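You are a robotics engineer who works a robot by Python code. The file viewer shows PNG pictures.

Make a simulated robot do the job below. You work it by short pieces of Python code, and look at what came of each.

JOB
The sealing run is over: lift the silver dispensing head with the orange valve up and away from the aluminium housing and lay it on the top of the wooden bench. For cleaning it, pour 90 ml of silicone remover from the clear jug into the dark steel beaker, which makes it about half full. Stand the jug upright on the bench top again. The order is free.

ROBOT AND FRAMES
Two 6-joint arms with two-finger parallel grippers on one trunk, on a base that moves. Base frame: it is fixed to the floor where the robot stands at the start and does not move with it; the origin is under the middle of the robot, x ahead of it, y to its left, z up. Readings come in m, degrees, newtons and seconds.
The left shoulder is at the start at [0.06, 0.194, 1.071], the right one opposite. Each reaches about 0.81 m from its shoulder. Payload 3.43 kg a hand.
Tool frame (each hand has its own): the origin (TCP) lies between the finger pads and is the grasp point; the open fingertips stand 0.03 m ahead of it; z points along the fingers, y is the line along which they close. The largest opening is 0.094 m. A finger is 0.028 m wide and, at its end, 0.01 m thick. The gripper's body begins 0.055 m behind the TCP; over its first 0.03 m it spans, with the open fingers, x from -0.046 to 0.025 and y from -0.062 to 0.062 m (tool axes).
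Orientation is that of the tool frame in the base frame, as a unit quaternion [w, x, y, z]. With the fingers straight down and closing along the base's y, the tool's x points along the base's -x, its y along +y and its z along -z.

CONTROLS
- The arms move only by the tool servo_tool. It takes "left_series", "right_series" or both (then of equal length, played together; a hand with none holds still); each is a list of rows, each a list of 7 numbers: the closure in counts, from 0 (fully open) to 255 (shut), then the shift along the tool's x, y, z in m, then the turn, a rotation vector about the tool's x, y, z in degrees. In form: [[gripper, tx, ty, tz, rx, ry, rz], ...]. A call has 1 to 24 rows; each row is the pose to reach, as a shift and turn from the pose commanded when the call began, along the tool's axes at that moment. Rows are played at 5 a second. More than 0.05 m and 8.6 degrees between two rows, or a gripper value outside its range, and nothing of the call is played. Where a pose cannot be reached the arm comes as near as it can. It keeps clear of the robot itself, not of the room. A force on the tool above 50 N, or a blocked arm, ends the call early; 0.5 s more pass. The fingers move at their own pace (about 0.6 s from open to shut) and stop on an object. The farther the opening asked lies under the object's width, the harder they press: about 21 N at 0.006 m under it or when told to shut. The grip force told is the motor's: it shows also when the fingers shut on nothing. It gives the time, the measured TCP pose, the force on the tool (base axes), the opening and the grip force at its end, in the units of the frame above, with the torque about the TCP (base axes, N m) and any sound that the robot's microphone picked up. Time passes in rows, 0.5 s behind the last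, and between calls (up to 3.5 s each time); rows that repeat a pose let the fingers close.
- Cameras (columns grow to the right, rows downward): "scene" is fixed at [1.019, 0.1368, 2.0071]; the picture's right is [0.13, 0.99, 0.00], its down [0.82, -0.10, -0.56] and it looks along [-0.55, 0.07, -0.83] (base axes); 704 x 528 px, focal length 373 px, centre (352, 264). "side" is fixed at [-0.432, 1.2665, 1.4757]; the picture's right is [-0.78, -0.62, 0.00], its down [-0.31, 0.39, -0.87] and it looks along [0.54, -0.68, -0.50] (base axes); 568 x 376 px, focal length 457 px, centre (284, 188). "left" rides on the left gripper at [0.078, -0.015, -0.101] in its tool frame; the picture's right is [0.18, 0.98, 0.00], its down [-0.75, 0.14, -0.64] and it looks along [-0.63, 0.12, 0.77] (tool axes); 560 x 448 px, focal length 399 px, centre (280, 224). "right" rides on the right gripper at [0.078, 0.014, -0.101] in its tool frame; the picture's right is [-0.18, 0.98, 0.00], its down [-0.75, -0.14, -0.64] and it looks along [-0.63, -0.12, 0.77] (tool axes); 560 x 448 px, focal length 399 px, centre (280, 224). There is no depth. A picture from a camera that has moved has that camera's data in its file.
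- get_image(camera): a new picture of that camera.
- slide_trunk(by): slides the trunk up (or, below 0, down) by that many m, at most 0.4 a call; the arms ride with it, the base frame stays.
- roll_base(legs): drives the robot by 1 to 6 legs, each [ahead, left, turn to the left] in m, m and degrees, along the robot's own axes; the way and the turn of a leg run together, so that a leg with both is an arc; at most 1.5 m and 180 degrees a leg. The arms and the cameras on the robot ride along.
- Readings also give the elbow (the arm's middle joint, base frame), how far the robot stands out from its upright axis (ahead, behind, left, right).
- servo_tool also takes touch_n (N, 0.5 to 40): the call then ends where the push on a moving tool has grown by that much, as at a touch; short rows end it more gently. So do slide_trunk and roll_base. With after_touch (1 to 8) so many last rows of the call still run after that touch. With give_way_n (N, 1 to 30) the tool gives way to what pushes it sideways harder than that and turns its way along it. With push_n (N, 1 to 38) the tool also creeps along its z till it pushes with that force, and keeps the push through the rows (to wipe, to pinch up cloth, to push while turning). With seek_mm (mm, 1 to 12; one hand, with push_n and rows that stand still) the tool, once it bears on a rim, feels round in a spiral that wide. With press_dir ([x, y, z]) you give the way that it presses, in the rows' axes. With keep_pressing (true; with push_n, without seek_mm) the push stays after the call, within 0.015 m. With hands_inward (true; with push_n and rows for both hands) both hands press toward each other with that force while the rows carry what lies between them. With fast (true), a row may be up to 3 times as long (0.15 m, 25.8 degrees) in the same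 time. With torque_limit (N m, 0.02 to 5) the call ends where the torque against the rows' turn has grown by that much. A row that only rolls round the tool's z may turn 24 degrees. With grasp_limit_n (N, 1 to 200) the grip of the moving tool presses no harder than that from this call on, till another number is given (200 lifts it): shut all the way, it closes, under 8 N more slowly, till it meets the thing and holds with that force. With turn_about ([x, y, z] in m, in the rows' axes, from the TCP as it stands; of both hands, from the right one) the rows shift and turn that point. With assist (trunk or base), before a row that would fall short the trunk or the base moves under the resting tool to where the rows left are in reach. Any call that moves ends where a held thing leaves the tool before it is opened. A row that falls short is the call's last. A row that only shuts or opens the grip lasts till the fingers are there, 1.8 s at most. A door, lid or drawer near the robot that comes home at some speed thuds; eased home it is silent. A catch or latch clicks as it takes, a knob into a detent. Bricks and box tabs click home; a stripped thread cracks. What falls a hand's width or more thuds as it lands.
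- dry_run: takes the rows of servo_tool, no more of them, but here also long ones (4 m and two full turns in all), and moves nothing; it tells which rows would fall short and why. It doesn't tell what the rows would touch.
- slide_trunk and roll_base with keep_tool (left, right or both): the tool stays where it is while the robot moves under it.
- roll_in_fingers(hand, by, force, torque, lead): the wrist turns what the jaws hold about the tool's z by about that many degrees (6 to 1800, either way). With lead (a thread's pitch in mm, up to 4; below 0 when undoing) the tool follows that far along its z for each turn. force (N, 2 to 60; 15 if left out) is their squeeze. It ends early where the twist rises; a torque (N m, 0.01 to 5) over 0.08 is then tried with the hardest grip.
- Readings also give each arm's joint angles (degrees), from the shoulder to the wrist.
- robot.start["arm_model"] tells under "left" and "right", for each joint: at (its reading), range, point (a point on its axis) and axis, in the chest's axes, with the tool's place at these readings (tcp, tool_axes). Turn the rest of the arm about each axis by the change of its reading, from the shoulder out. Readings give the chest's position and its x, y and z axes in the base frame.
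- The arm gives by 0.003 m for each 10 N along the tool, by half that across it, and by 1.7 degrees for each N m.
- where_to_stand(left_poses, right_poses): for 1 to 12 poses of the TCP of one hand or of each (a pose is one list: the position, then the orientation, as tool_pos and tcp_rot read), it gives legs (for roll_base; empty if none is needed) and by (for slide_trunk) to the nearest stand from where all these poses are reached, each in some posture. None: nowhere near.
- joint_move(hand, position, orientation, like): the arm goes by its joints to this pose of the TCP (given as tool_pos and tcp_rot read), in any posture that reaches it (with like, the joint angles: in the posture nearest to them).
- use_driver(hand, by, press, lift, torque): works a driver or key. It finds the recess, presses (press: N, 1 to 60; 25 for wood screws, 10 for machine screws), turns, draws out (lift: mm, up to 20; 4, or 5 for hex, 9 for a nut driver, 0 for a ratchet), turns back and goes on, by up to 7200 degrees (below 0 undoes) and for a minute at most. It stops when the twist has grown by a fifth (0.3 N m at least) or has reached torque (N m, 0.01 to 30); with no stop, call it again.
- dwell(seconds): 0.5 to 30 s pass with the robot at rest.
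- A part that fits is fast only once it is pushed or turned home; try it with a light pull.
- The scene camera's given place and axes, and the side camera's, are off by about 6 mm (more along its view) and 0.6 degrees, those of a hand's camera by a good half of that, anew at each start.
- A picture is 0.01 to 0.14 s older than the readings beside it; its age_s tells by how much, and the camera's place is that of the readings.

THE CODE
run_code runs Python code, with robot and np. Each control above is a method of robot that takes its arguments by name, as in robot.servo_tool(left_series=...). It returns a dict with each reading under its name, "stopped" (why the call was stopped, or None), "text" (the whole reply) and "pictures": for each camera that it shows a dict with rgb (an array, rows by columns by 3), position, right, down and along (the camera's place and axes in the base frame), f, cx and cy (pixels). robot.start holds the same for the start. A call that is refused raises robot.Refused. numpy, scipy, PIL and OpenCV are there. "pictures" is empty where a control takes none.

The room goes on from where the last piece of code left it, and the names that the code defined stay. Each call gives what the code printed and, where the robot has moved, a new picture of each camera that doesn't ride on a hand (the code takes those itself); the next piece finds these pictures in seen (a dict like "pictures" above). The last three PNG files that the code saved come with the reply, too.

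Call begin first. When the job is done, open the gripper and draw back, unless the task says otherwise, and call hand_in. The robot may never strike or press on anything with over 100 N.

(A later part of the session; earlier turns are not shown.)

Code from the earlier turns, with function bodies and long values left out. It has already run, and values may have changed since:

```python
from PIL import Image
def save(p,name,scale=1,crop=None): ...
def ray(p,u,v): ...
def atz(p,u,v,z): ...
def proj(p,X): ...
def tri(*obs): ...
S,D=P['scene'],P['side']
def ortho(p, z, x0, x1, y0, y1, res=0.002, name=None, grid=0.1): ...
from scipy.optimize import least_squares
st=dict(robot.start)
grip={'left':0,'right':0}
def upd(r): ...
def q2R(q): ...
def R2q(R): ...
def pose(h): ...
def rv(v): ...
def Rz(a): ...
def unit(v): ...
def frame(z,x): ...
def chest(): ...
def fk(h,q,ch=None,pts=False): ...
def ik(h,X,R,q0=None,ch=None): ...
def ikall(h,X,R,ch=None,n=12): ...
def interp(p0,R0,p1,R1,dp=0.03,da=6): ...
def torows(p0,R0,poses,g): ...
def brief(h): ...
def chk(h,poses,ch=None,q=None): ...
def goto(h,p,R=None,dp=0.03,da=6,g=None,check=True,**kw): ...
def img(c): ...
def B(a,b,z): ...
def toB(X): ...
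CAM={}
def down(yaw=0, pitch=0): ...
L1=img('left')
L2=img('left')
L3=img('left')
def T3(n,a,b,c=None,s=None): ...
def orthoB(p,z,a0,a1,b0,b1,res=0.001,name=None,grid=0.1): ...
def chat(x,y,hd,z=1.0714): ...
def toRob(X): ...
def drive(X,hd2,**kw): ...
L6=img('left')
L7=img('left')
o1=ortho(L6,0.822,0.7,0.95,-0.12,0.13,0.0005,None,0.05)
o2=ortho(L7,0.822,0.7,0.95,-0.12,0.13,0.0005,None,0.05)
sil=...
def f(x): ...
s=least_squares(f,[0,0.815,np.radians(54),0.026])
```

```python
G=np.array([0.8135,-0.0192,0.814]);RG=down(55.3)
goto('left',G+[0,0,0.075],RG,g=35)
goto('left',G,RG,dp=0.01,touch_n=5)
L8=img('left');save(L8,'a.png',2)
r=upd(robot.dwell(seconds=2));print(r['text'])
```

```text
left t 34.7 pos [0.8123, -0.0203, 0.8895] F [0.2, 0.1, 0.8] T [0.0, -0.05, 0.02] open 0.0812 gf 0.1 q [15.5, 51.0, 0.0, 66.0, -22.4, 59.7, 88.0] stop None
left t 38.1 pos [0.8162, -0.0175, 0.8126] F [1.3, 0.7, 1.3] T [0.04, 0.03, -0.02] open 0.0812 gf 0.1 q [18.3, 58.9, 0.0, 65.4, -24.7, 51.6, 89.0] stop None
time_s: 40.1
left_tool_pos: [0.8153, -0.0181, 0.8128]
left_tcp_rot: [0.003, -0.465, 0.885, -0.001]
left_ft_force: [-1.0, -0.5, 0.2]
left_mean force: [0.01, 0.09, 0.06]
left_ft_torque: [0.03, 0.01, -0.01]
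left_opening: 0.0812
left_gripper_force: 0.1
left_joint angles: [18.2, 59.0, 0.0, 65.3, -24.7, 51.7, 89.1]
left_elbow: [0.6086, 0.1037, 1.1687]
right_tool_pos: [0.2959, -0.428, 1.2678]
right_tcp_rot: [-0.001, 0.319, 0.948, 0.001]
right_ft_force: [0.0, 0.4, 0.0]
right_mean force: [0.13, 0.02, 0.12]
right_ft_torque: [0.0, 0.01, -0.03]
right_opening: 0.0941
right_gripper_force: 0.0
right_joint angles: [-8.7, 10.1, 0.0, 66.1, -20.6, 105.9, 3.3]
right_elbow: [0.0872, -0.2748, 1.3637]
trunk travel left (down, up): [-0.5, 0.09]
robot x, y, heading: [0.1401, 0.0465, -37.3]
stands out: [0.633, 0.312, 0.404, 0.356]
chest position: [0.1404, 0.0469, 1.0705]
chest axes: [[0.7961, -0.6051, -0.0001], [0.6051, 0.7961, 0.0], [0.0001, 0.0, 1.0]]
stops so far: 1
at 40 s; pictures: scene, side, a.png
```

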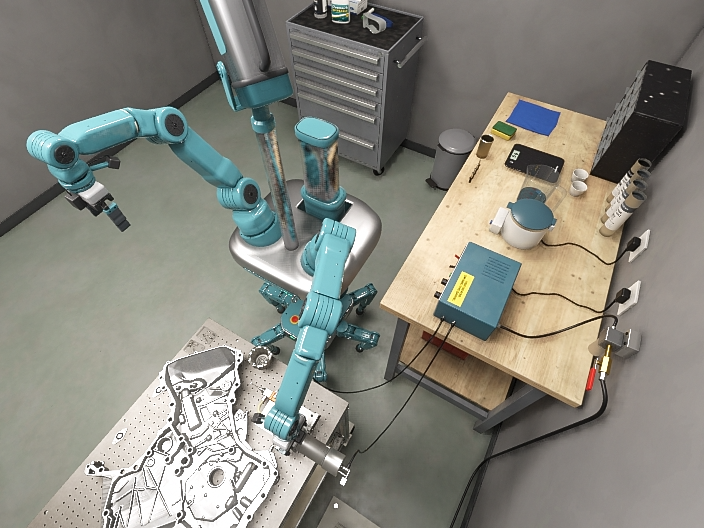

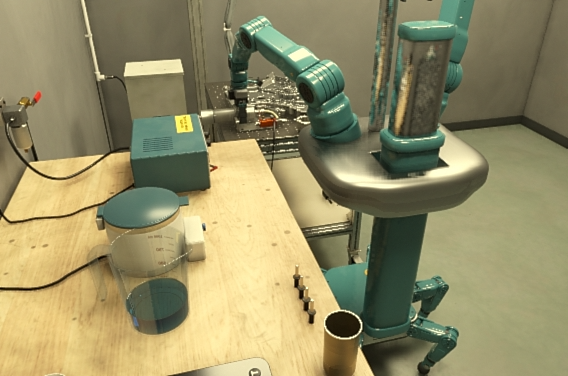

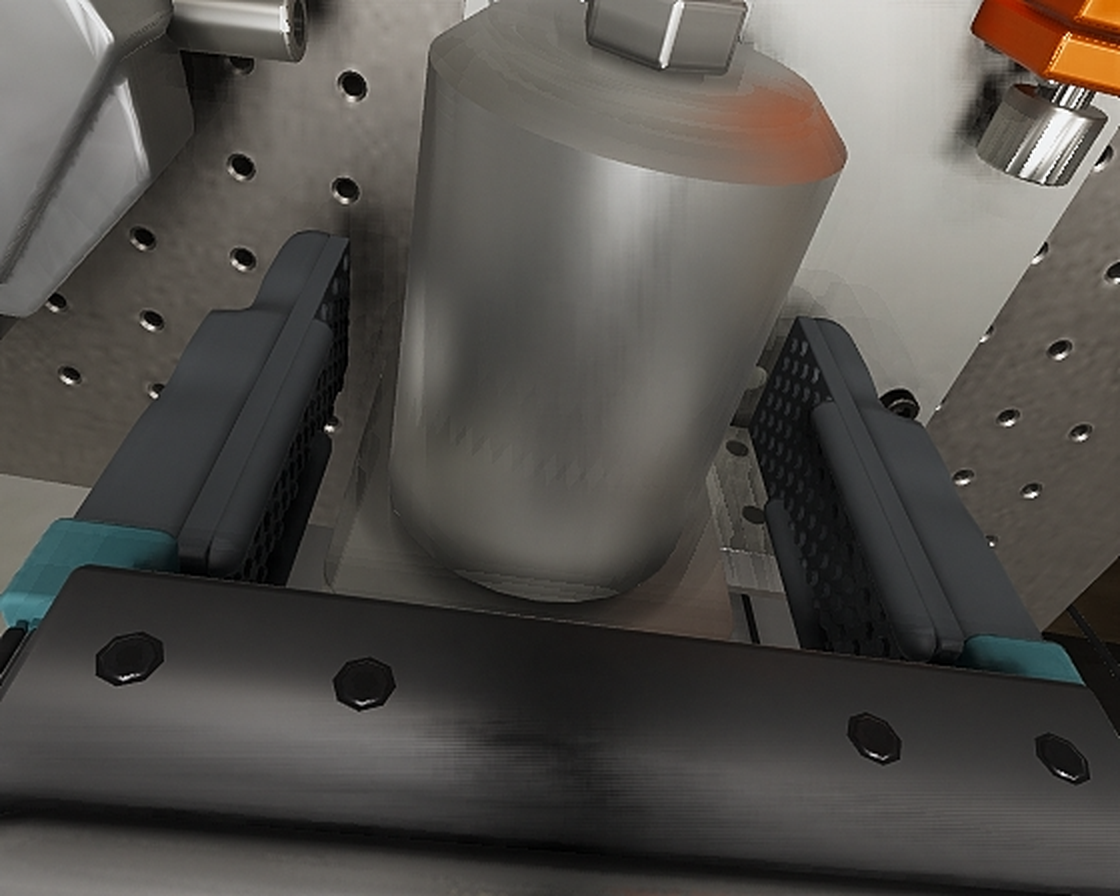

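```python
def rel(h,dp=(0,0,0),g=None,n=1,hold=0,**kw):
    if g is not None: grip[h]=g
    p0,R0=pose(h);d=R0.T@np.array(dp,float)
    rows=[[grip[h]]+[float(a) for a in d*min(k,n)/n]+[0,0,0] for k in range(1,n+1+hold)]
    r=upd(robot.servo_tool(**{h+'_series':rows},**kw));brief(h)
    if r['stopped'] or 'sound' in r['text']: print(r['text'])
    return r
rel('left',[-0.001,-0.0015,0])
rel('left',g=255,hold=4)
rel('left',[0,0,0.015],n=5,hold=5)
print(st['left_mean force'])
L9=img('left');save(L9,'a.png',2)
```

```text
left t 40.6 pos [0.8141, -0.0199, 0.8127] F [0.1, 0.5, -0.4] T [0.01, -0.01, 0.04] open 0.0812 gf 0.1 q [18.1, 58.9, 0.0, 65.7, -24.8, 51.5, 89.3] stop None
left t 42.2 pos [0.8147, -0.019, 0.8115] F [1.8, -0.1, 0.5] T [-0.01, -0.06, -0.28] open 0.0555 gf 20.7 q [18.1, 59.1, 0.0, 65.0, -24.5, 52.0, 88.6] stop None
left t 44.3 pos [0.8146, -0.0189, 0.8258] F [0.4, 0.1, -10.3] T [-0.06, -0.03, -0.28] open 0.0535 gf 20.8 q [17.8, 57.3, 0.0, 66.2, -23.9, 52.4, 88.4] stop None
[-0.24, 0.3, -11.41]
at 44 s; pictures: scene, side, a.png
```

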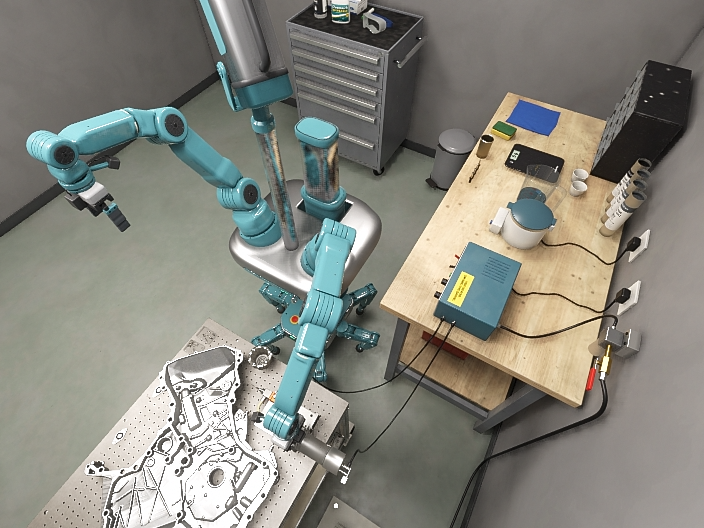

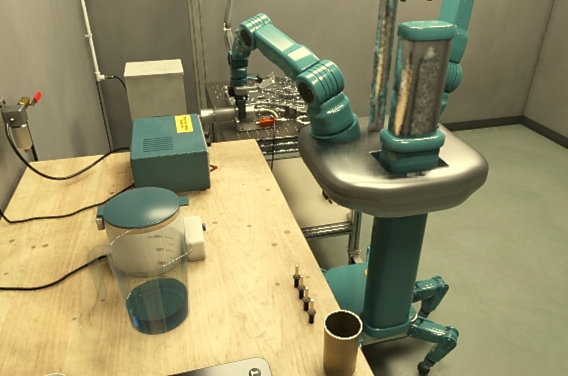

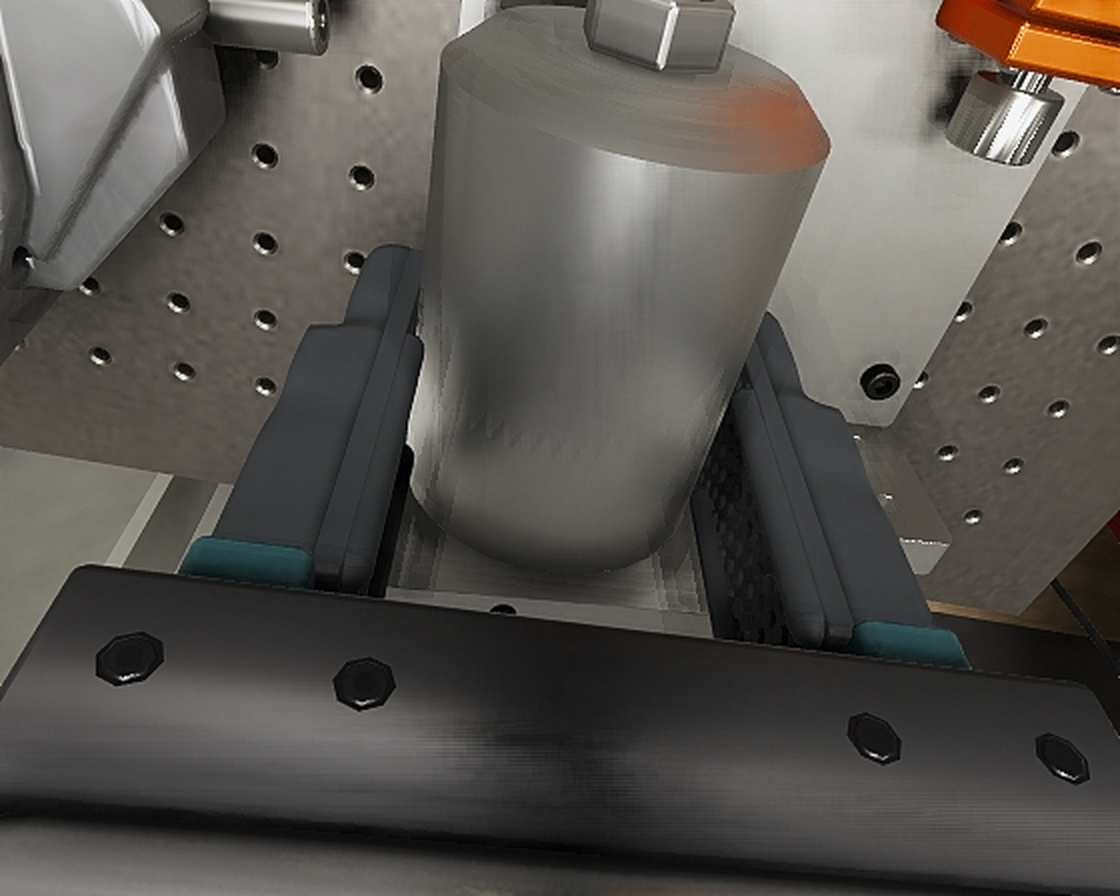

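```python
r=upd(robot.dwell(seconds=1.5));brief('left');print(st['left_mean force'])
L10=img('left')
print(np.abs(L10['rgb'].astype(int)-L9['rgb']).mean())
def lookpose(h,C,T,row=90,up=(0,0,1),col=280):
    # tool pose whose camera at C sees T at the given pixel; 'up' (world) points to the picture's bottom
    t,Rc=CAM[h]
    dc=unit([(col-280)/398.6,(row-224)/398.6,1]);dt=Rc@dc
    dw=unit(np.array(T)-np.array(C))
    A=frame(dt,[-1,0,0]);Bm=frame(dw,up)
    R=Bm@A.T
    return np.array(C)-R@t,R
p,R=lookpose('right',[0.50,-0.02,0.93],[0.80,-0.02,0.79])
print(p,R,ikall('right',p,R))
save(seen['side'],'a.png',7,(185,85,325,155))
```

```text
left t 45.8 pos [0.8145, -0.0189, 0.8254] F [-0.4, -0.9, -11.0] T [-0.06, 0.05, 0.0] open 0.0535 gf 20.8 q [17.8, 57.3, 0.0, 66.2, -23.8, 52.3, 88.4] stop None
[0.21, -0.03, -10.84]
4.318550701530612
[ 0.627  -0.0275  0.9107] [[-0.7194 -0.05    0.6928]
 [-0.      0.9974  0.072 ]
 [-0.6946  0.0518 -0.7176]] [array([-48.8159,  59.4119,   0.    , 103.6527,  48.3645, -19.5203,
       -46.4067]), array([ -48.816 ,   59.4097,    0.    ,  103.6741, -131.7045,   19.5291,
        133.6666])]
at 46 s; pictures: scene, side, a.png
```

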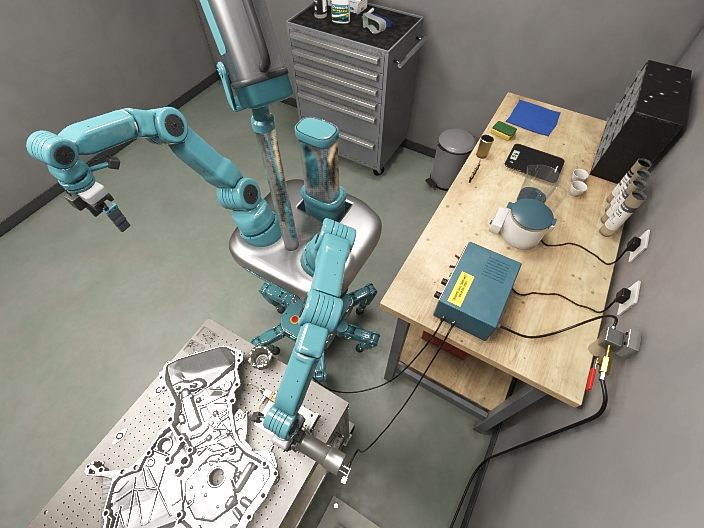

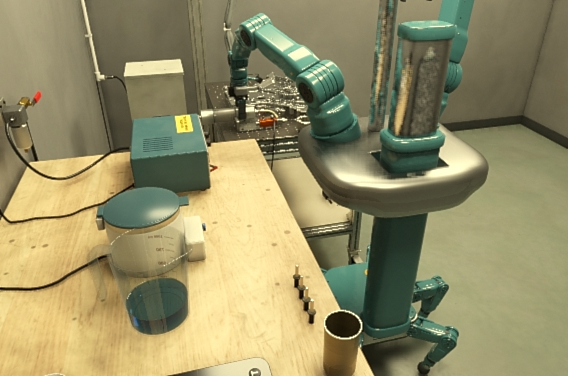

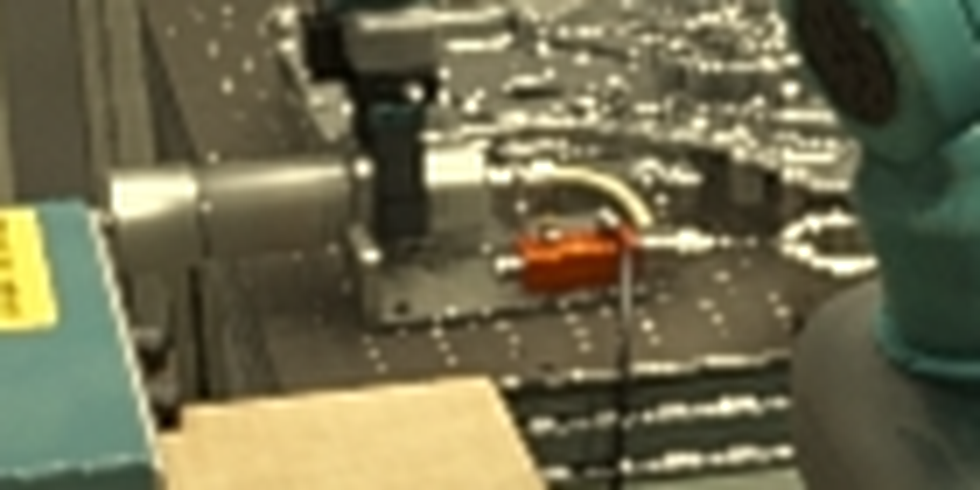

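```python
rel('left',[0,0,0.015],n=5,hold=6)
print(st['left_mean force'])
L11=img('left')
Image.fromarray(np.vstack([np.hstack([L8['rgb'],L9['rgb']]),np.hstack([L10['rgb'],L11['rgb']])])).save('a.png')
```

```text
left t 48.1 pos [0.8143, -0.0196, 0.8389] F [0.6, -0.1, -9.8] T [0.17, -0.01, 0.07] open 0.0532 gf 20.0 q [17.2, 56.0, 0.0, 65.8, -23.5, 54.4, 88.5] stop None
[-0.4, 0.09, -10.09]
at 48 s; pictures: scene, side, a.png
```

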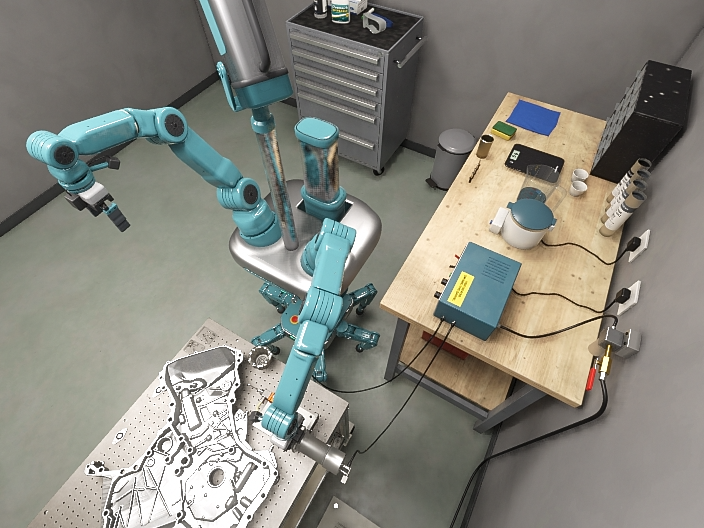

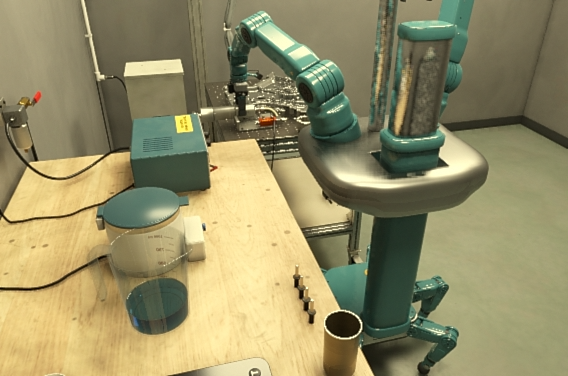

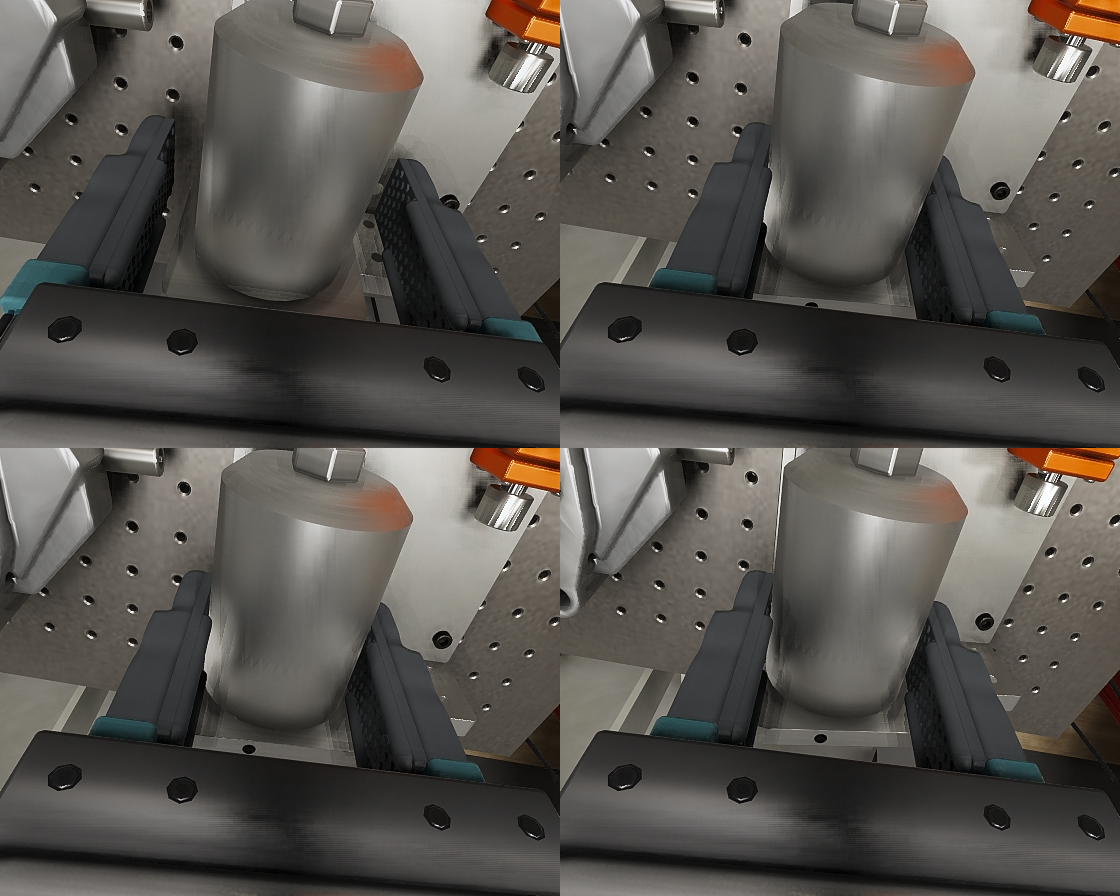

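```python
for i in range(4):
    rel('left',[0,0,-0.006],n=2,hold=2);print(st['left_mean force'])
    if st['left_mean force'][2]>1: break
L12=img('left');save(L12,'a.png',1.5)
```

```text
left t 49.2 pos [0.8146, -0.0199, 0.8349] F [1.8, -1.5, -7.3] T [0.1, 0.14, -0.04] open 0.0536 gf 20.8 q [17.4, 56.5, 0.0, 65.9, -23.6, 53.9, 88.8] stop None
[1.78, -1.26, -5.91]
left t 50.2 pos [0.8141, -0.0197, 0.8314] F [0.9, -1.0, -0.8] T [0.11, 0.03, 0.21] open 0.0536 gf 20.8 q [17.5, 57.0, 0.0, 65.5, -23.7, 53.7, 88.8] stop None
[2.63, -1.32, -1.45]
left t 51.3 pos [0.8139, -0.0196, 0.831] F [0.6, 1.0, 11.0] T [0.03, -0.03, 0.05] open 0.0536 gf 20.5 q [17.6, 56.9, 0.0, 65.9, -23.9, 52.9, 88.9] stop None
[0.44, -0.03, 10.38]
at 51 s; pictures: scene, side, a.png
```

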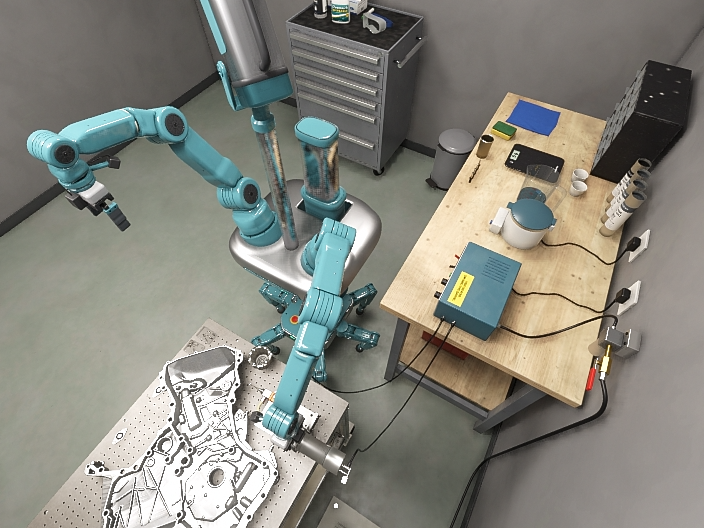

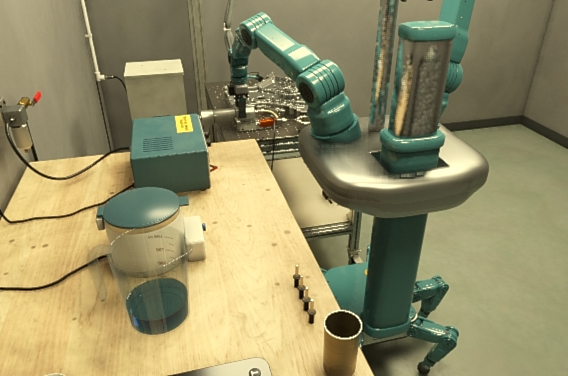

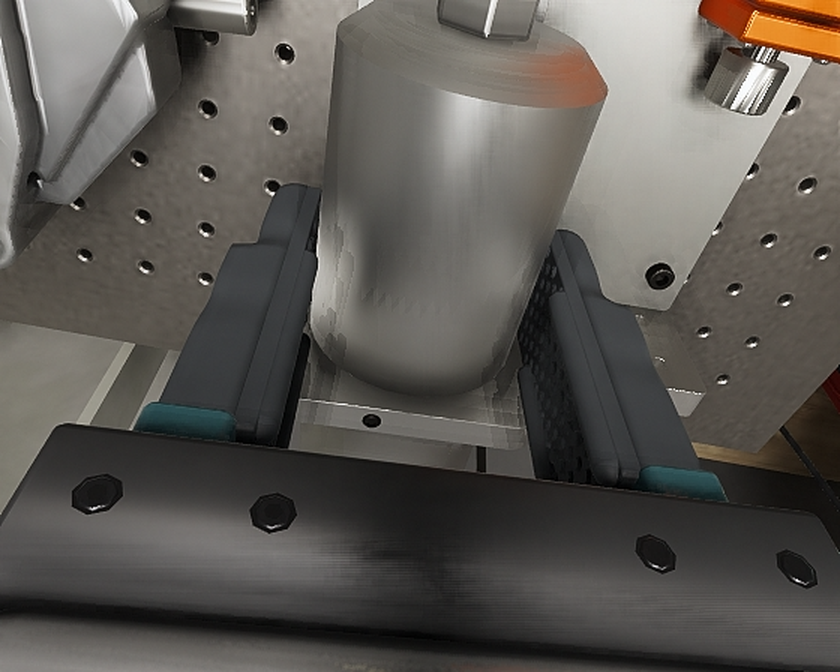

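```python
rel('left',[0,0,0.003],hold=1)
rel('left',g=35,hold=3)
goto('left',[0.812,-0.022,0.93],RG)
goto('left',[0.70,-0.09,0.95],RG,g=0)
V1=img('left');save(V1,'a.png',2)
goto('left',[0.66,-0.01,0.95],down(-35,5))
V2=img('left');save(V2,'b.png',2)
```

```text
left t 51.8 pos [0.8141, -0.0213, 0.8312] F [1.0, -0.9, 5.1] T [0.03, -0.02, 0.18] open 0.0536 gf 20.6 q [17.5, 56.8, 0.0, 66.1, -23.9, 52.9, 89.0] stop None
left t 53.4 pos [0.8141, -0.0213, 0.8313] F [-0.1, -0.2, -0.1] T [-0.02, 0.0, 0.0] open 0.0813 gf 0.0 q [17.5, 56.8, 0.0, 66.1, -23.9, 52.9, 89.0] stop None
left t 54.7 pos [0.8129, -0.0203, 0.927] F [0.5, 0.6, -0.1] T [-0.04, 0.01, -0.02] open 0.0813 gf 0.0 q [13.8, 47.5, 0.0, 65.6, -22.0, 63.7, 87.7] stop None
left t 56.2 pos [0.6995, -0.0909, 0.951] F [0.0, 0.6, 0.3] T [-0.02, 0.03, -0.01] open 0.0941 gf 0.0 q [0.5, 37.7, 0.0, 88.9, -24.1, 55.7, 106.5] stop None
left t 59.8 pos [0.6621, -0.0093, 0.9499] F [-0.6, -0.3, 0.3] T [-0.03, -0.01, -0.02] open 0.0941 gf 0.2 q [6.6, 22.2, 0.0, 114.0, -30.7, 40.2, 17.6] stop None
at 60 s; pictures: scene, side, a.png, b.png
```

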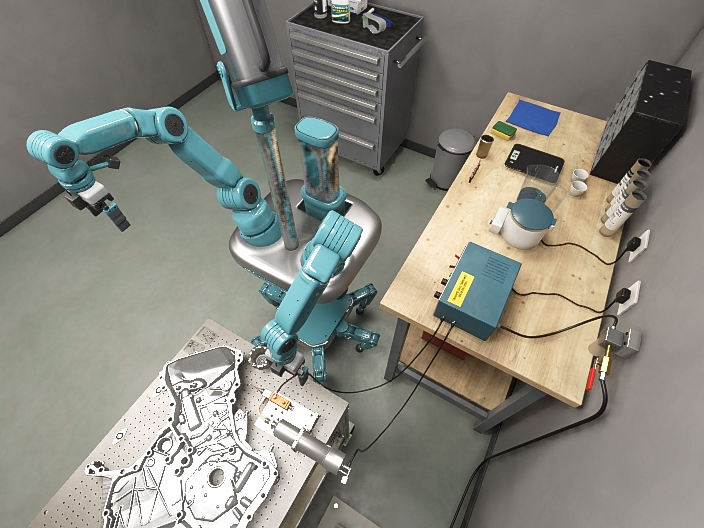

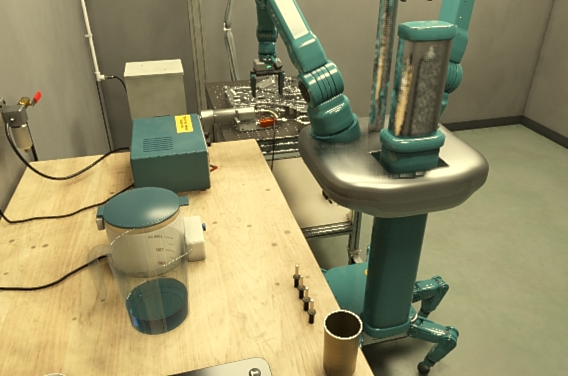

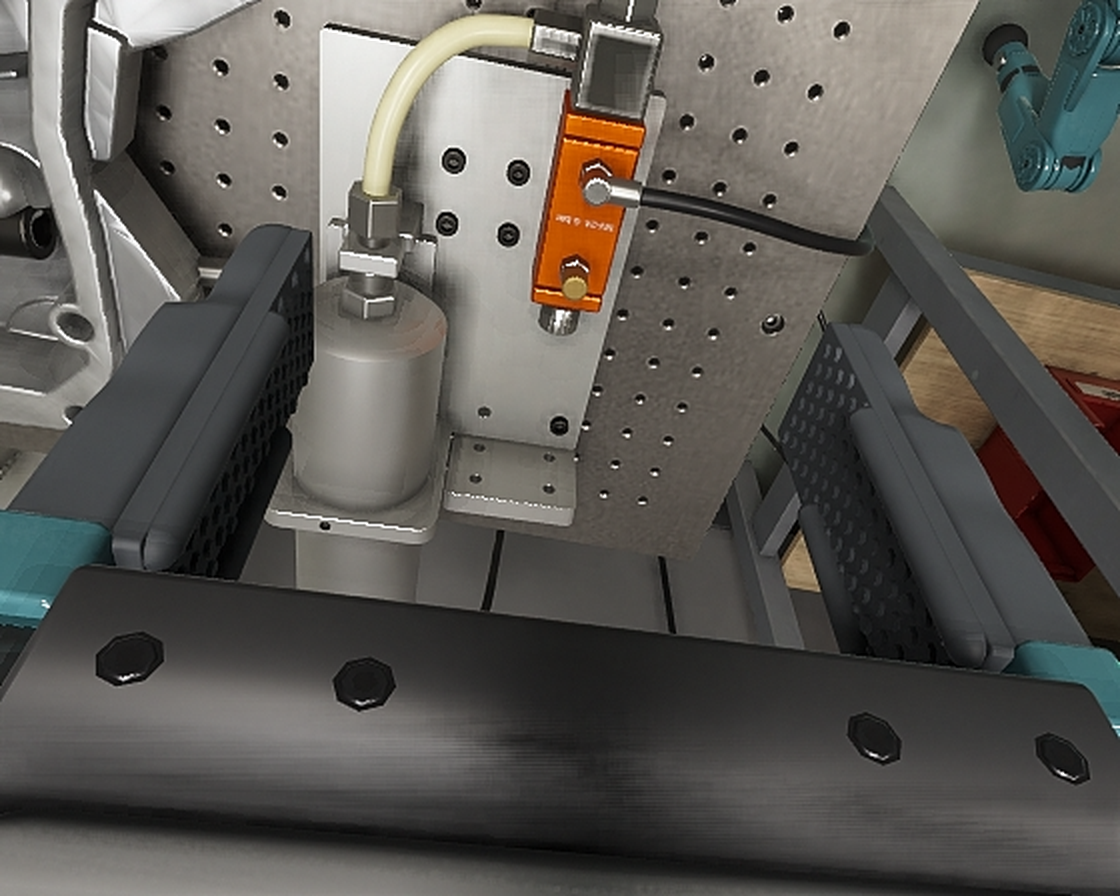

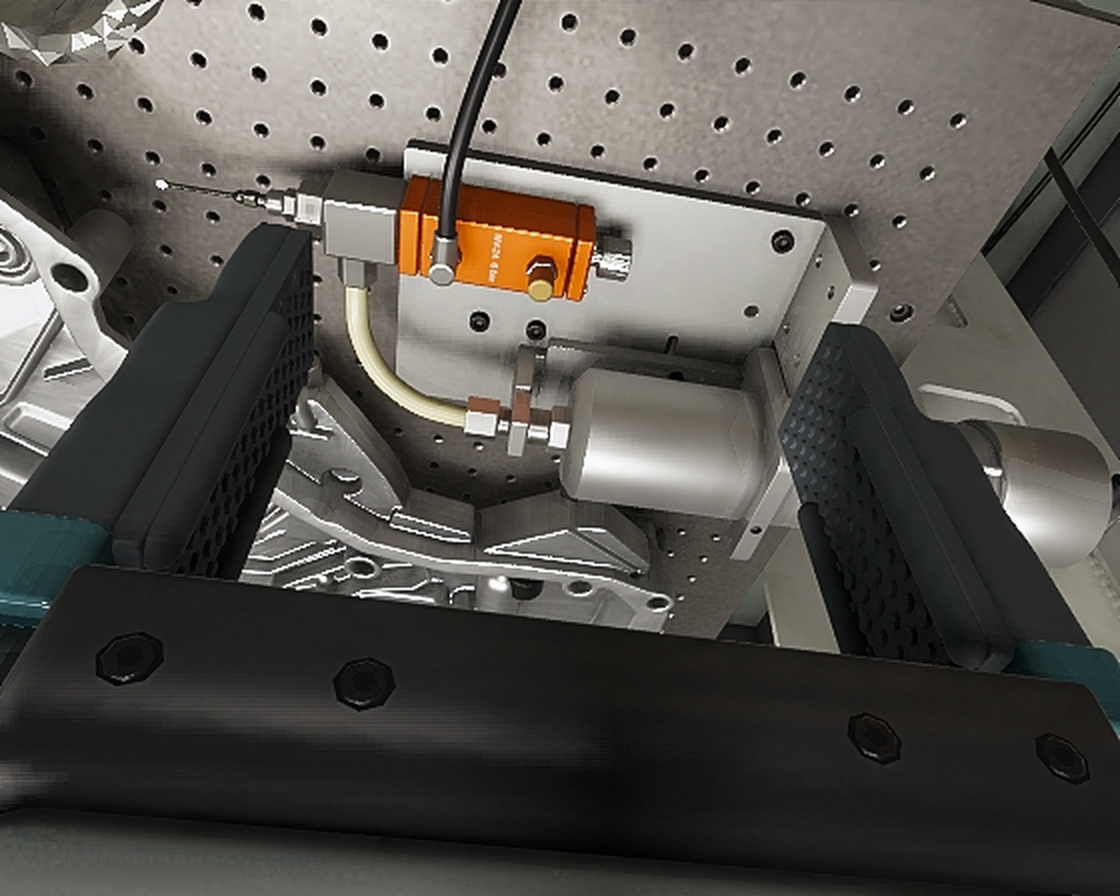

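```python
pts={}
def T2(n,a,b):
    X,e=tri((V1,a[0]/2,a[1]/2),(V2,b[0]/2,b[1]/2));pts[n]=X;print(n,X,e);return X
T2('brass',(574,288),(540,290));T2('elbow',(597,191),(441,273));T2('ringhole',(325,525),(756,531))
T2('v rear near',(599,310),(592,240));T2('v rear far',(532,301),(582,300));T2('v front near',(645,125),(402,208));T2('v front far',(567,113),(399,272))
T2('pl screw',(559,426),(783,241));T2('pl corner',(666,97),(405,147));T2('pl corner2',(577,449),(823,219));T2('screw a',(518,172),(479,321));T2('screw b',(507,234),(535,329))
T2('head near',(659,35),(326,203));T2('head far',(592,23),(324,255))
T2('table screw',(772,324),(555,0)) 
HD=unit((pts['pl corner2']-pts['pl corner'])*[1,1,0]);HN=np.array([-HD[1],HD[0],0]);print('heading',np.degrees(np.arctan2(HD[1],HD[0])))
# ring hole was at s=0.0173,n=-0.0094 of the barrel axis point
HO=pts['ringhole']*[1,1,0]-0.0173*HD+0.0094*HN
def toH(X): d=X-HO;return np.array([d@HD,d@HN,d[2]])
def H(s,n,z): return HO+s*HD+n*HN+[0,0,z]
for k,v in pts.items(): print(k,toH(v))
print(HO)
# hoses: L6 of the floor view is gone, use scene + first left picture
save(seen['scene'],'a.png',4,(250,300,480,500))
```

```text
brass [ 0.7153 -0.0457  0.8155] [0.0004, 0.0004]
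elbow [ 0.6961 -0.0728  0.8153] [0.0004, 0.0004]
ringhole [ 0.8317 -0.0078  0.844 ] [0.0001, 0.0001]
v rear near [ 0.7137 -0.026   0.7995] [0.0004, 0.0004]
v rear far [ 0.7344 -0.0389  0.7995] [0.0002, 0.0002]
v front near [ 0.677  -0.0795  0.7984] [0.0001, 0.0001]
v front far [ 0.6972 -0.0931  0.8   ] [0.0002, 0.0002]
pl screw [0.7558 0.0334 0.7757] [0.0004, 0.0004]
pl corner [ 0.6681 -0.077   0.7732] [0.0002, 0.0002]
pl corner2 [0.7537 0.049  0.775 ] [0.0007, 0.0007]
screw a [ 0.7233 -0.0796  0.7982] [0.0046, 0.0046]
screw b [ 0.7357 -0.0621  0.7978] [0.0041, 0.0041]
head near [ 0.6649 -0.1016  0.7987] [0.0003, 0.0003]
head far [ 0.6807 -0.1129  0.8004] [0.0003, 0.0003]
table screw [ 0.6497 -0.0027  0.8045] [0.0101, 0.0101]
heading 55.79827512961876
brass [-0.0795  0.0656  0.8155]
elbow [-0.1127  0.0662  0.8153]
ringhole [ 0.0173 -0.0094  0.844 ]
v rear near [-0.0641  0.0779  0.7995]
v rear far [-0.0632  0.0536  0.7995]
v front near [-0.1289  0.0782  0.7984]
v front far [-0.1288  0.0539  0.8   ]
pl screw [0.0087 0.0765 0.7757]
pl corner [-0.1319  0.087   0.7732]
pl corner2 [0.0204 0.087  0.775 ]
screw a [-0.103   0.0398  0.7982]
screw b [-0.0816  0.0395  0.7978]
head near [-0.154   0.0758  0.7987]
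head far [-0.1545  0.0564  0.8004]
table screw [-0.0809  0.144   0.8045]
[ 0.8142 -0.0168  0.    ]
at 60 s; pictures: a.png
```

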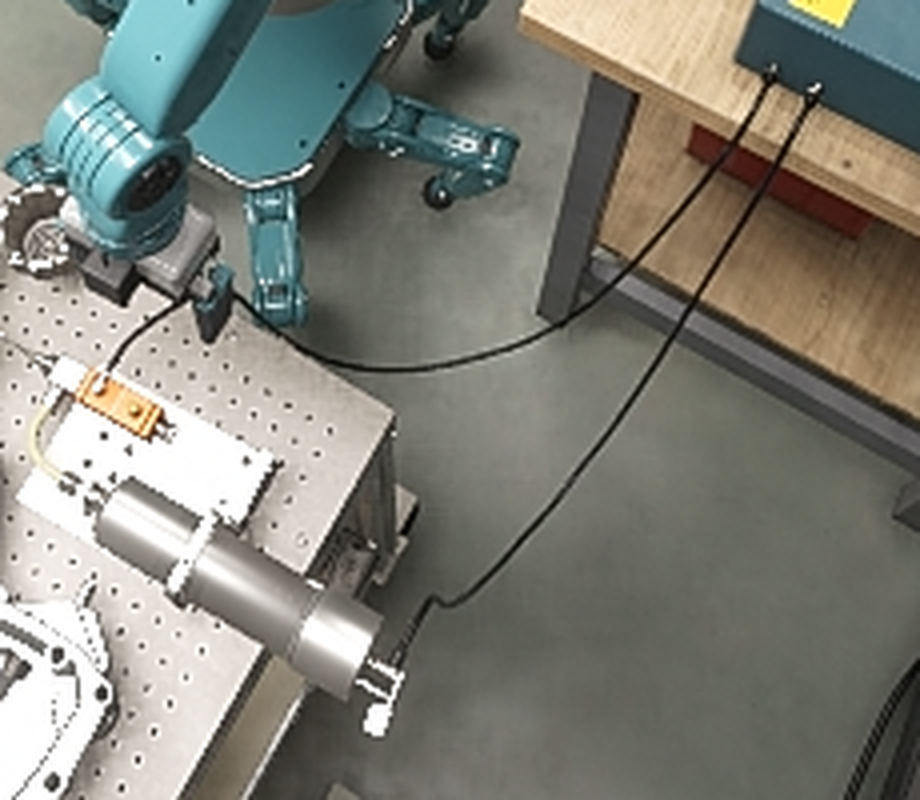

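```python
hy=55.8
def objpose(o,yaw): return np.array(o,float),Rz(yaw)
def hands(o,yaw,tr=15,tl=0,sl=0.085):
    Ro=Rz(yaw)
    return {'right':(o+Ro@[-0.085,0.066,0.002],down(yaw,tr)),'left':(o+Ro@[sl,0,0.0],down(yaw-180,tl))}
O0=HO+[0,0,0.810]
for (a,b,hd) in[(0.06,-0.37,-37.3),(0.1,-0.4,-37.3),(0.08,-0.385,-37.3)]:
    X=B(a,b,0);ch=chat(X[0],X[1],hd)
    for tr in(0,10,20):
        for dz in(0,0.1):
            hs=hands(O0+[0,0,dz],hy,tr)
            print(a,b,tr,dz,{h:[q.round(0).tolist() for q in ikall(h,*hs[h],ch,2)][:1] for h in hs})
ch=chat(0,0,0)
for tr in(10,20):
  for x in(0.40,0.46):
    for z in(0.947,1.08):
        hs=hands(np.array([x,0,z]),90,tr)
        print(tr,x,z,{h:[q.round(0).tolist() for q in ikall(h,*hs[h],ch,2)][:1] for h in hs})
```

```text
0.06 -0.37 0 0 {'right': [[-43.0, 98.0, 0.0, 24.0, -15.0, 72.0, -43.0]], 'left': [[26.0, 53.0, 0.0, 74.0, -25.0, 47.0, -96.0]]}
0.06 -0.37 0 0.1 {'right': [[-46.0, 88.0, 0.0, 25.0, -14.0, 81.0, -43.0]], 'left': [[22.0, 42.0, 0.0, 75.0, -22.0, 57.0, -98.0]]}
0.06 -0.37 10 0 {'right': [[-41.0, 87.0, 0.0, 47.0, -9.0, 53.0, -46.0]], 'left': [[26.0, 53.0, 0.0, 74.0, -25.0, 47.0, -96.0]]}
0.06 -0.37 10 0.1 {'right': [[-43.0, 77.0, 0.0, 48.0, -8.0, 62.0, -46.0]], 'left': [[22.0, 42.0, 0.0, 75.0, -22.0, 57.0, -98.0]]}
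0.06 -0.37 20 0 {'right': [[-38.0, 82.0, 0.0, 59.0, 1.0, 40.0, -56.0]], 'left': [[26.0, 53.0, 0.0, 74.0, -25.0, 47.0, -96.0]]}
0.06 -0.37 20 0.1 {'right': [[-40.0, 71.0, 0.0, 60.0, 1.0, 49.0, -53.0]], 'left': [[22.0, 42.0, 0.0, 75.0, -22.0, 57.0, -98.0]]}
0.1 -0.4 0 0 {'right': [], 'left': [[26.0, 62.0, 0.0, 52.0, -21.0, 58.0, -103.0]]}
0.1 -0.4 0 0.1 {'right': [], 'left': [[23.0, 52.0, 0.0, 53.0, -20.0, 68.0, -104.0]]}
0.1 -0.4 10 0 {'right': [], 'left': [[26.0, 62.0, 0.0, 52.0, -21.0, 58.0, -103.0]]}
0.1 -0.4 10 0.1 {'right': [], 'left': [[23.0, 52.0, 0.0, 53.0, -20.0, 68.0, -104.0]]}
0.1 -0.4 20 0 {'right': [[-37.0, 103.0, 0.0, 13.0, 1.0, 64.0, -56.0]], 'left': [[26.0, 62.0, 0.0, 52.0, -21.0, 58.0, -103.0]]}
0.1 -0.4 20 0.1 {'right': [[-40.0, 92.0, 0.0, 16.0, 1.0, 72.0, -53.0]], 'left': [[23.0, 52.0, 0.0, 53.0, -20.0, 68.0, -104.0]]}
0.08 -0.385 0 0 {'right': [], 'left': [[26.0, 57.0, 0.0, 65.0, -23.0, 52.0, -100.0]]}
0.08 -0.385 0 0.1 {'right': [], 'left': [[23.0, 47.0, 0.0, 65.0, -21.0, 62.0, -101.0]]}
0.08 -0.385 10 0 {'right': [[-40.0, 99.0, 0.0, 21.0, -8.0, 67.0, -49.0]], 'left': [[26.0, 57.0, 0.0, 65.0, -23.0, 52.0, -100.0]]}
0.08 -0.385 10 0.1 {'right': [[-43.0, 88.0, 0.0, 24.0, -7.0, 75.0, -48.0]], 'left': [[23.0, 47.0, 0.0, 65.0, -21.0, 62.0, -101.0]]}
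0.08 -0.385 20 0 {'right': [[-37.0, 88.0, 0.0, 45.0, 1.0, 48.0, -56.0]], 'left': [[26.0, 57.0, 0.0, 65.0, -23.0, 52.0, -100.0]]}
0.08 -0.385 20 0.1 {'right': [[-40.0, 78.0, 0.0, 47.0, 1.0, 56.0, -53.0]], 'left': [[23.0, 47.0, 0.0, 65.0, -21.0, 62.0, -101.0]]}
10 0.4 0.947 {'right': [[-19.0, 19.0, 0.0, 135.0, -19.0, 30.0, -54.0]], 'left': [[-21.0, 30.0, 0.0, 119.0, -28.0, 42.0, -46.0]]}
10 0.4 1.08 {'right': [[-27.0, 5.0, 0.0, 122.0, -10.0, 58.0, -57.0]], 'left': [[-27.0, 18.0, 0.0, 107.0, -19.0, 66.0, -53.0]]}
10 0.46 0.947 {'right': [[-16.0, 26.0, 0.0, 123.0, -17.0, 35.0, -60.0]], 'left': [[-18.0, 36.0, 0.0, 105.0, -26.0, 48.0, -53.0]]}
10 0.46 1.08 {'right': [[-23.0, 14.0, 0.0, 110.0, -11.0, 61.0, -61.0]], 'left': [[-24.0, 27.0, 0.0, 92.0, -19.0, 70.0, -58.0]]}
20 0.4 0.947 {'right': [[-13.0, 18.0, 0.0, 137.0, -0.0, 25.0, -77.0]], 'left': [[-21.0, 30.0, 0.0, 119.0, -28.0, 42.0, -46.0]]}
20 0.4 1.08 {'right': [[-21.0, 2.0, 0.0, 124.0, -0.0, 53.0, -69.0]], 'left': [[-27.0, 18.0, 0.0, 107.0, -19.0, 66.0, -53.0]]}
20 0.46 0.947 {'right': [[-10.0, 25.0, 0.0, 124.0, -0.0, 31.0, -80.0]], 'left': [[-18.0, 36.0, 0.0, 105.0, -26.0, 48.0, -53.0]]}
20 0.46 1.08 {'right': [[-18.0, 11.0, 0.0, 112.0, -0.0, 56.0, -72.0]], 'left': [[-24.0, 27.0, 0.0, 92.0, -19.0, 70.0, -58.0]]}
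at 60 s; pictures: none, as the robot has not moved
```

```python
goto('left',[0.74,0.10,1.05],down(-80,0))
r=drive(B(0.062,-0.372,0),-37.3)
hs=hands(O0,hy,10,0,0.085)
goto('left',hs['left'][0]+[0,0,0.16],hs['left'][1])
goto('right',[0.52,-0.2,1.15],down(10,5))
goto('right',hs['right'][0]+[0,0,0.12],hs['right'][1])
V3=img('left');V4=img('right');save(V3,'a.png',1.8);save(V4,'b.png',1.8)
```

```text
left t 61.9 pos [0.7378, 0.1005, 1.0495] F [1.5, 1.3, -0.4] T [-0.01, 0.03, 0.02] open 0.0941 gf 0.0 q [19.3, 17.3, 0.0, 89.9, -20.4, 67.5, -55.0] stop None
None [0.1875, 0.0479, -37.2] [ 0.0641 -0.3696  0.    ]
left t 65.9 pos [0.8617, 0.0521, 0.9689] F [0.5, 0.0, -0.8] T [0.02, 0.0, -0.04] open 0.0941 gf 0.0 q [19.8, 38.4, 0.0, 70.2, -20.7, 66.0, -99.3] stop None
right t 68.5 pos [0.5206, -0.2013, 1.1482] F [-0.4, 0.8, 0.2] T [0.02, 0.05, -0.01] open 0.0941 gf 0.1 q [-38.5, 24.4, 0.0, 87.9, -15.6, 75.9, -4.3] stop None
right t 70.4 pos [0.6132, -0.1284, 1.0443] F [-0.7, 0.3, -0.2] T [0.02, 0.01, -0.02] open 0.0941 gf 0.1 q [-41.4, 45.1, 0.0, 79.9, -12.7, 62.6, -21.9] stop None
at 70 s; pictures: scene, side, a.png, b.png
```

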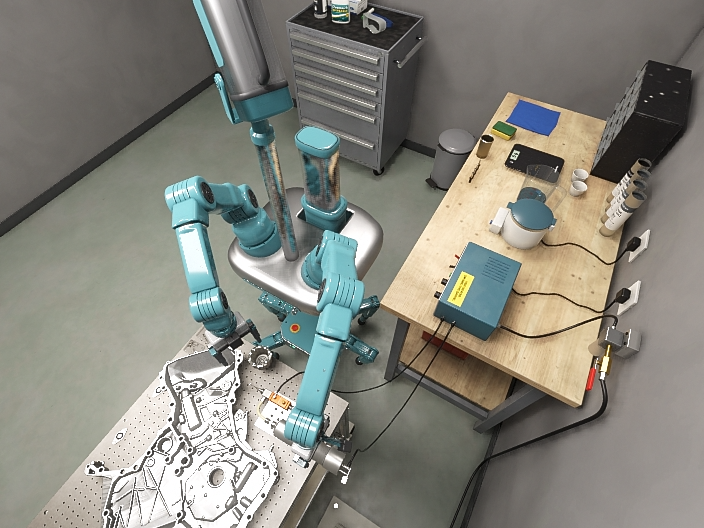

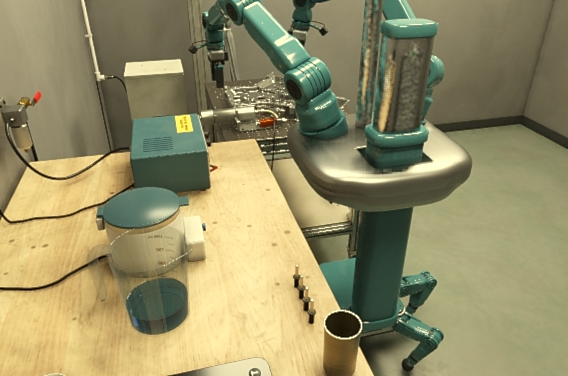

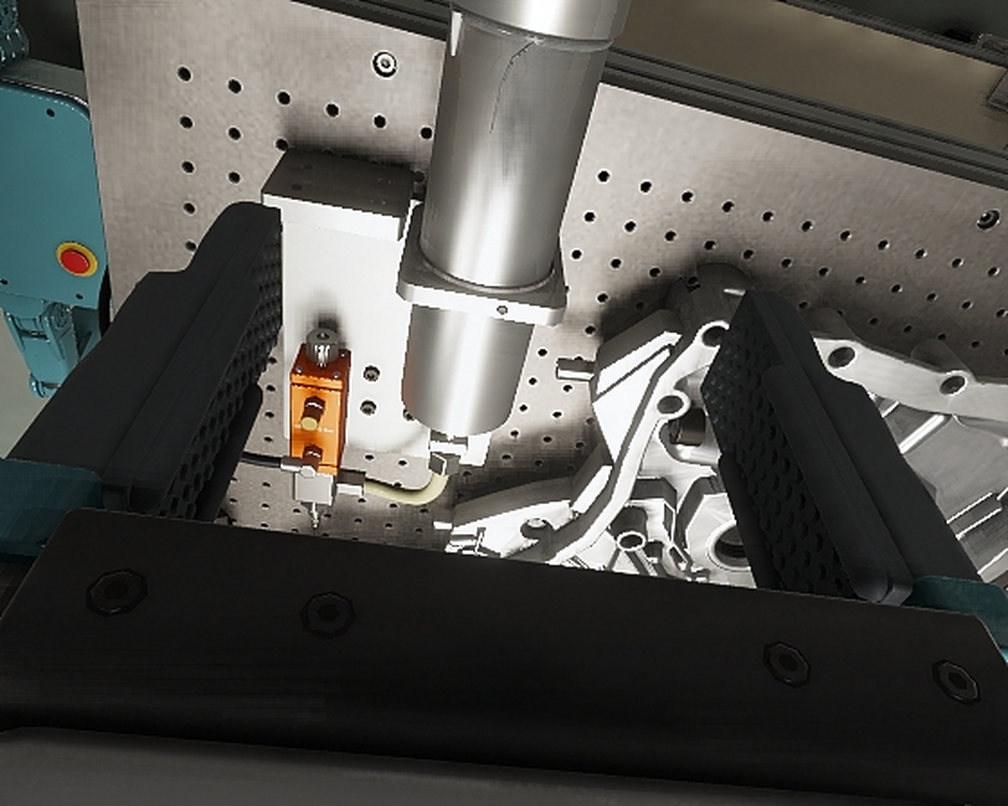

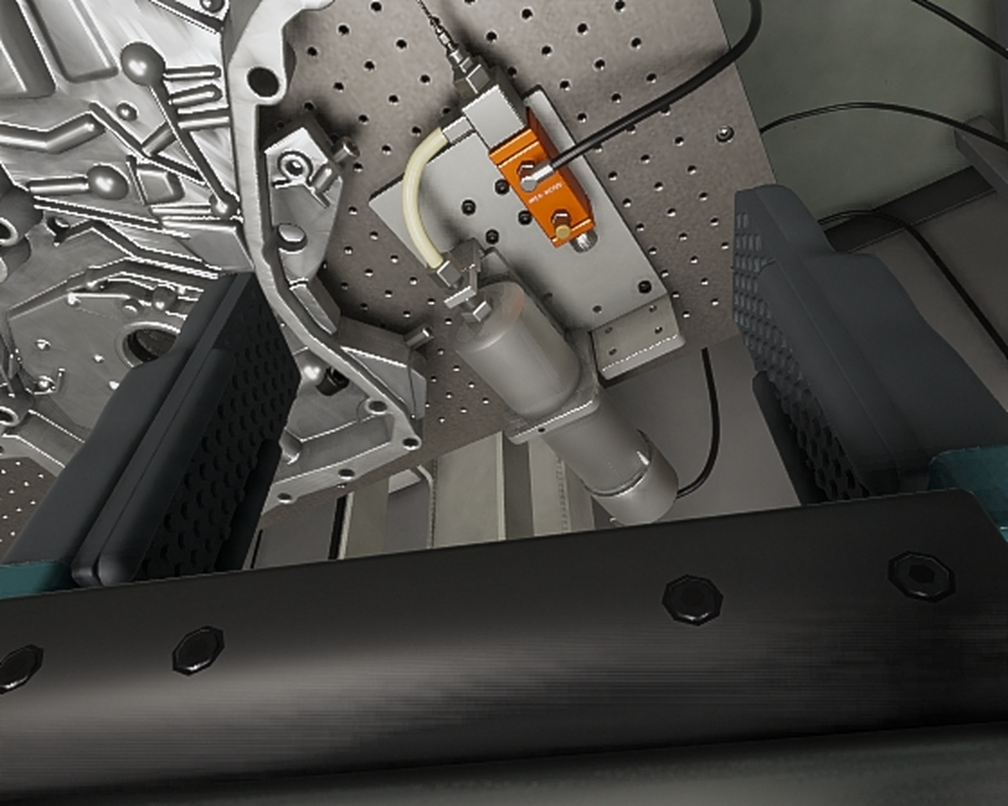

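```python
print(st['text'])
p0,R0=pose('right')
L=interp(p0,R0,hs['right'][0]+[0,0,0.12],hs['right'][1])
r=robot.dry_run(right_series=torows(p0,R0,L,0));print(r['text'])
```

```text
time_s: 70.4
left_tool_pos: [0.8619, 0.0526, 0.969]
left_tcp_rot: [0.0, 0.884, 0.468, -0.001]
left_ft_force: [-1.1, -0.1, -0.4]
left_ft_torque: [-0.02, 0.01, 0.01]
left_opening: 0.0941
left_gripper_force: 0.0
left_joint angles: [19.8, 38.3, 0.0, 70.3, -20.7, 65.9, -99.2]
left_elbow: [0.6116, 0.1566, 1.2621]
right_tool_pos: [0.6132, -0.1284, 1.0443]
right_tcp_rot: [0.06, -0.277, 0.959, 0.021]
right_ft_force: [-0.7, 0.3, -0.2]
right_ft_torque: [0.02, 0.01, -0.02]
right_opening: 0.0941
right_gripper_force: 0.1
right_joint angles: [-41.4, 45.1, 0.0, 79.9, -12.7, 62.6, -21.9]
right_elbow: [0.3191, -0.1897, 1.3154]
right hand out of reach, approached as far as the arm can: row 6 (row 6: the arm would meet the robot's body; short by 0.021 m and 3.0 degrees)
right joints allow a turn about the tool's z of: [190.0, -150.0]
trunk travel left (down, up): [-0.5, 0.09]
robot x, y, heading: [0.187, 0.0479, -37.1]
stands out: [0.596, 0.304, 0.518, 0.355]
chest position: [0.1872, 0.0451, 1.0714]
chest axes: [[0.796, -0.6053, -0.0003], [0.6053, 0.796, -0.0004], [0.0004, 0.0001, 1.0]]
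stops so far: 1
right hand would fall short: row 1, 2, 3, 4, 5, 6 (row 1: the arm would meet the robot's body; short by 0.028 m and 4.0 degrees; no clear posture reaches the last pose from here; it does with the base 0.0 m ahead and 0.2 to the left; with assist the robot looks for a place from which the rows are in reach)
at 70 s; pictures: scene, side
```

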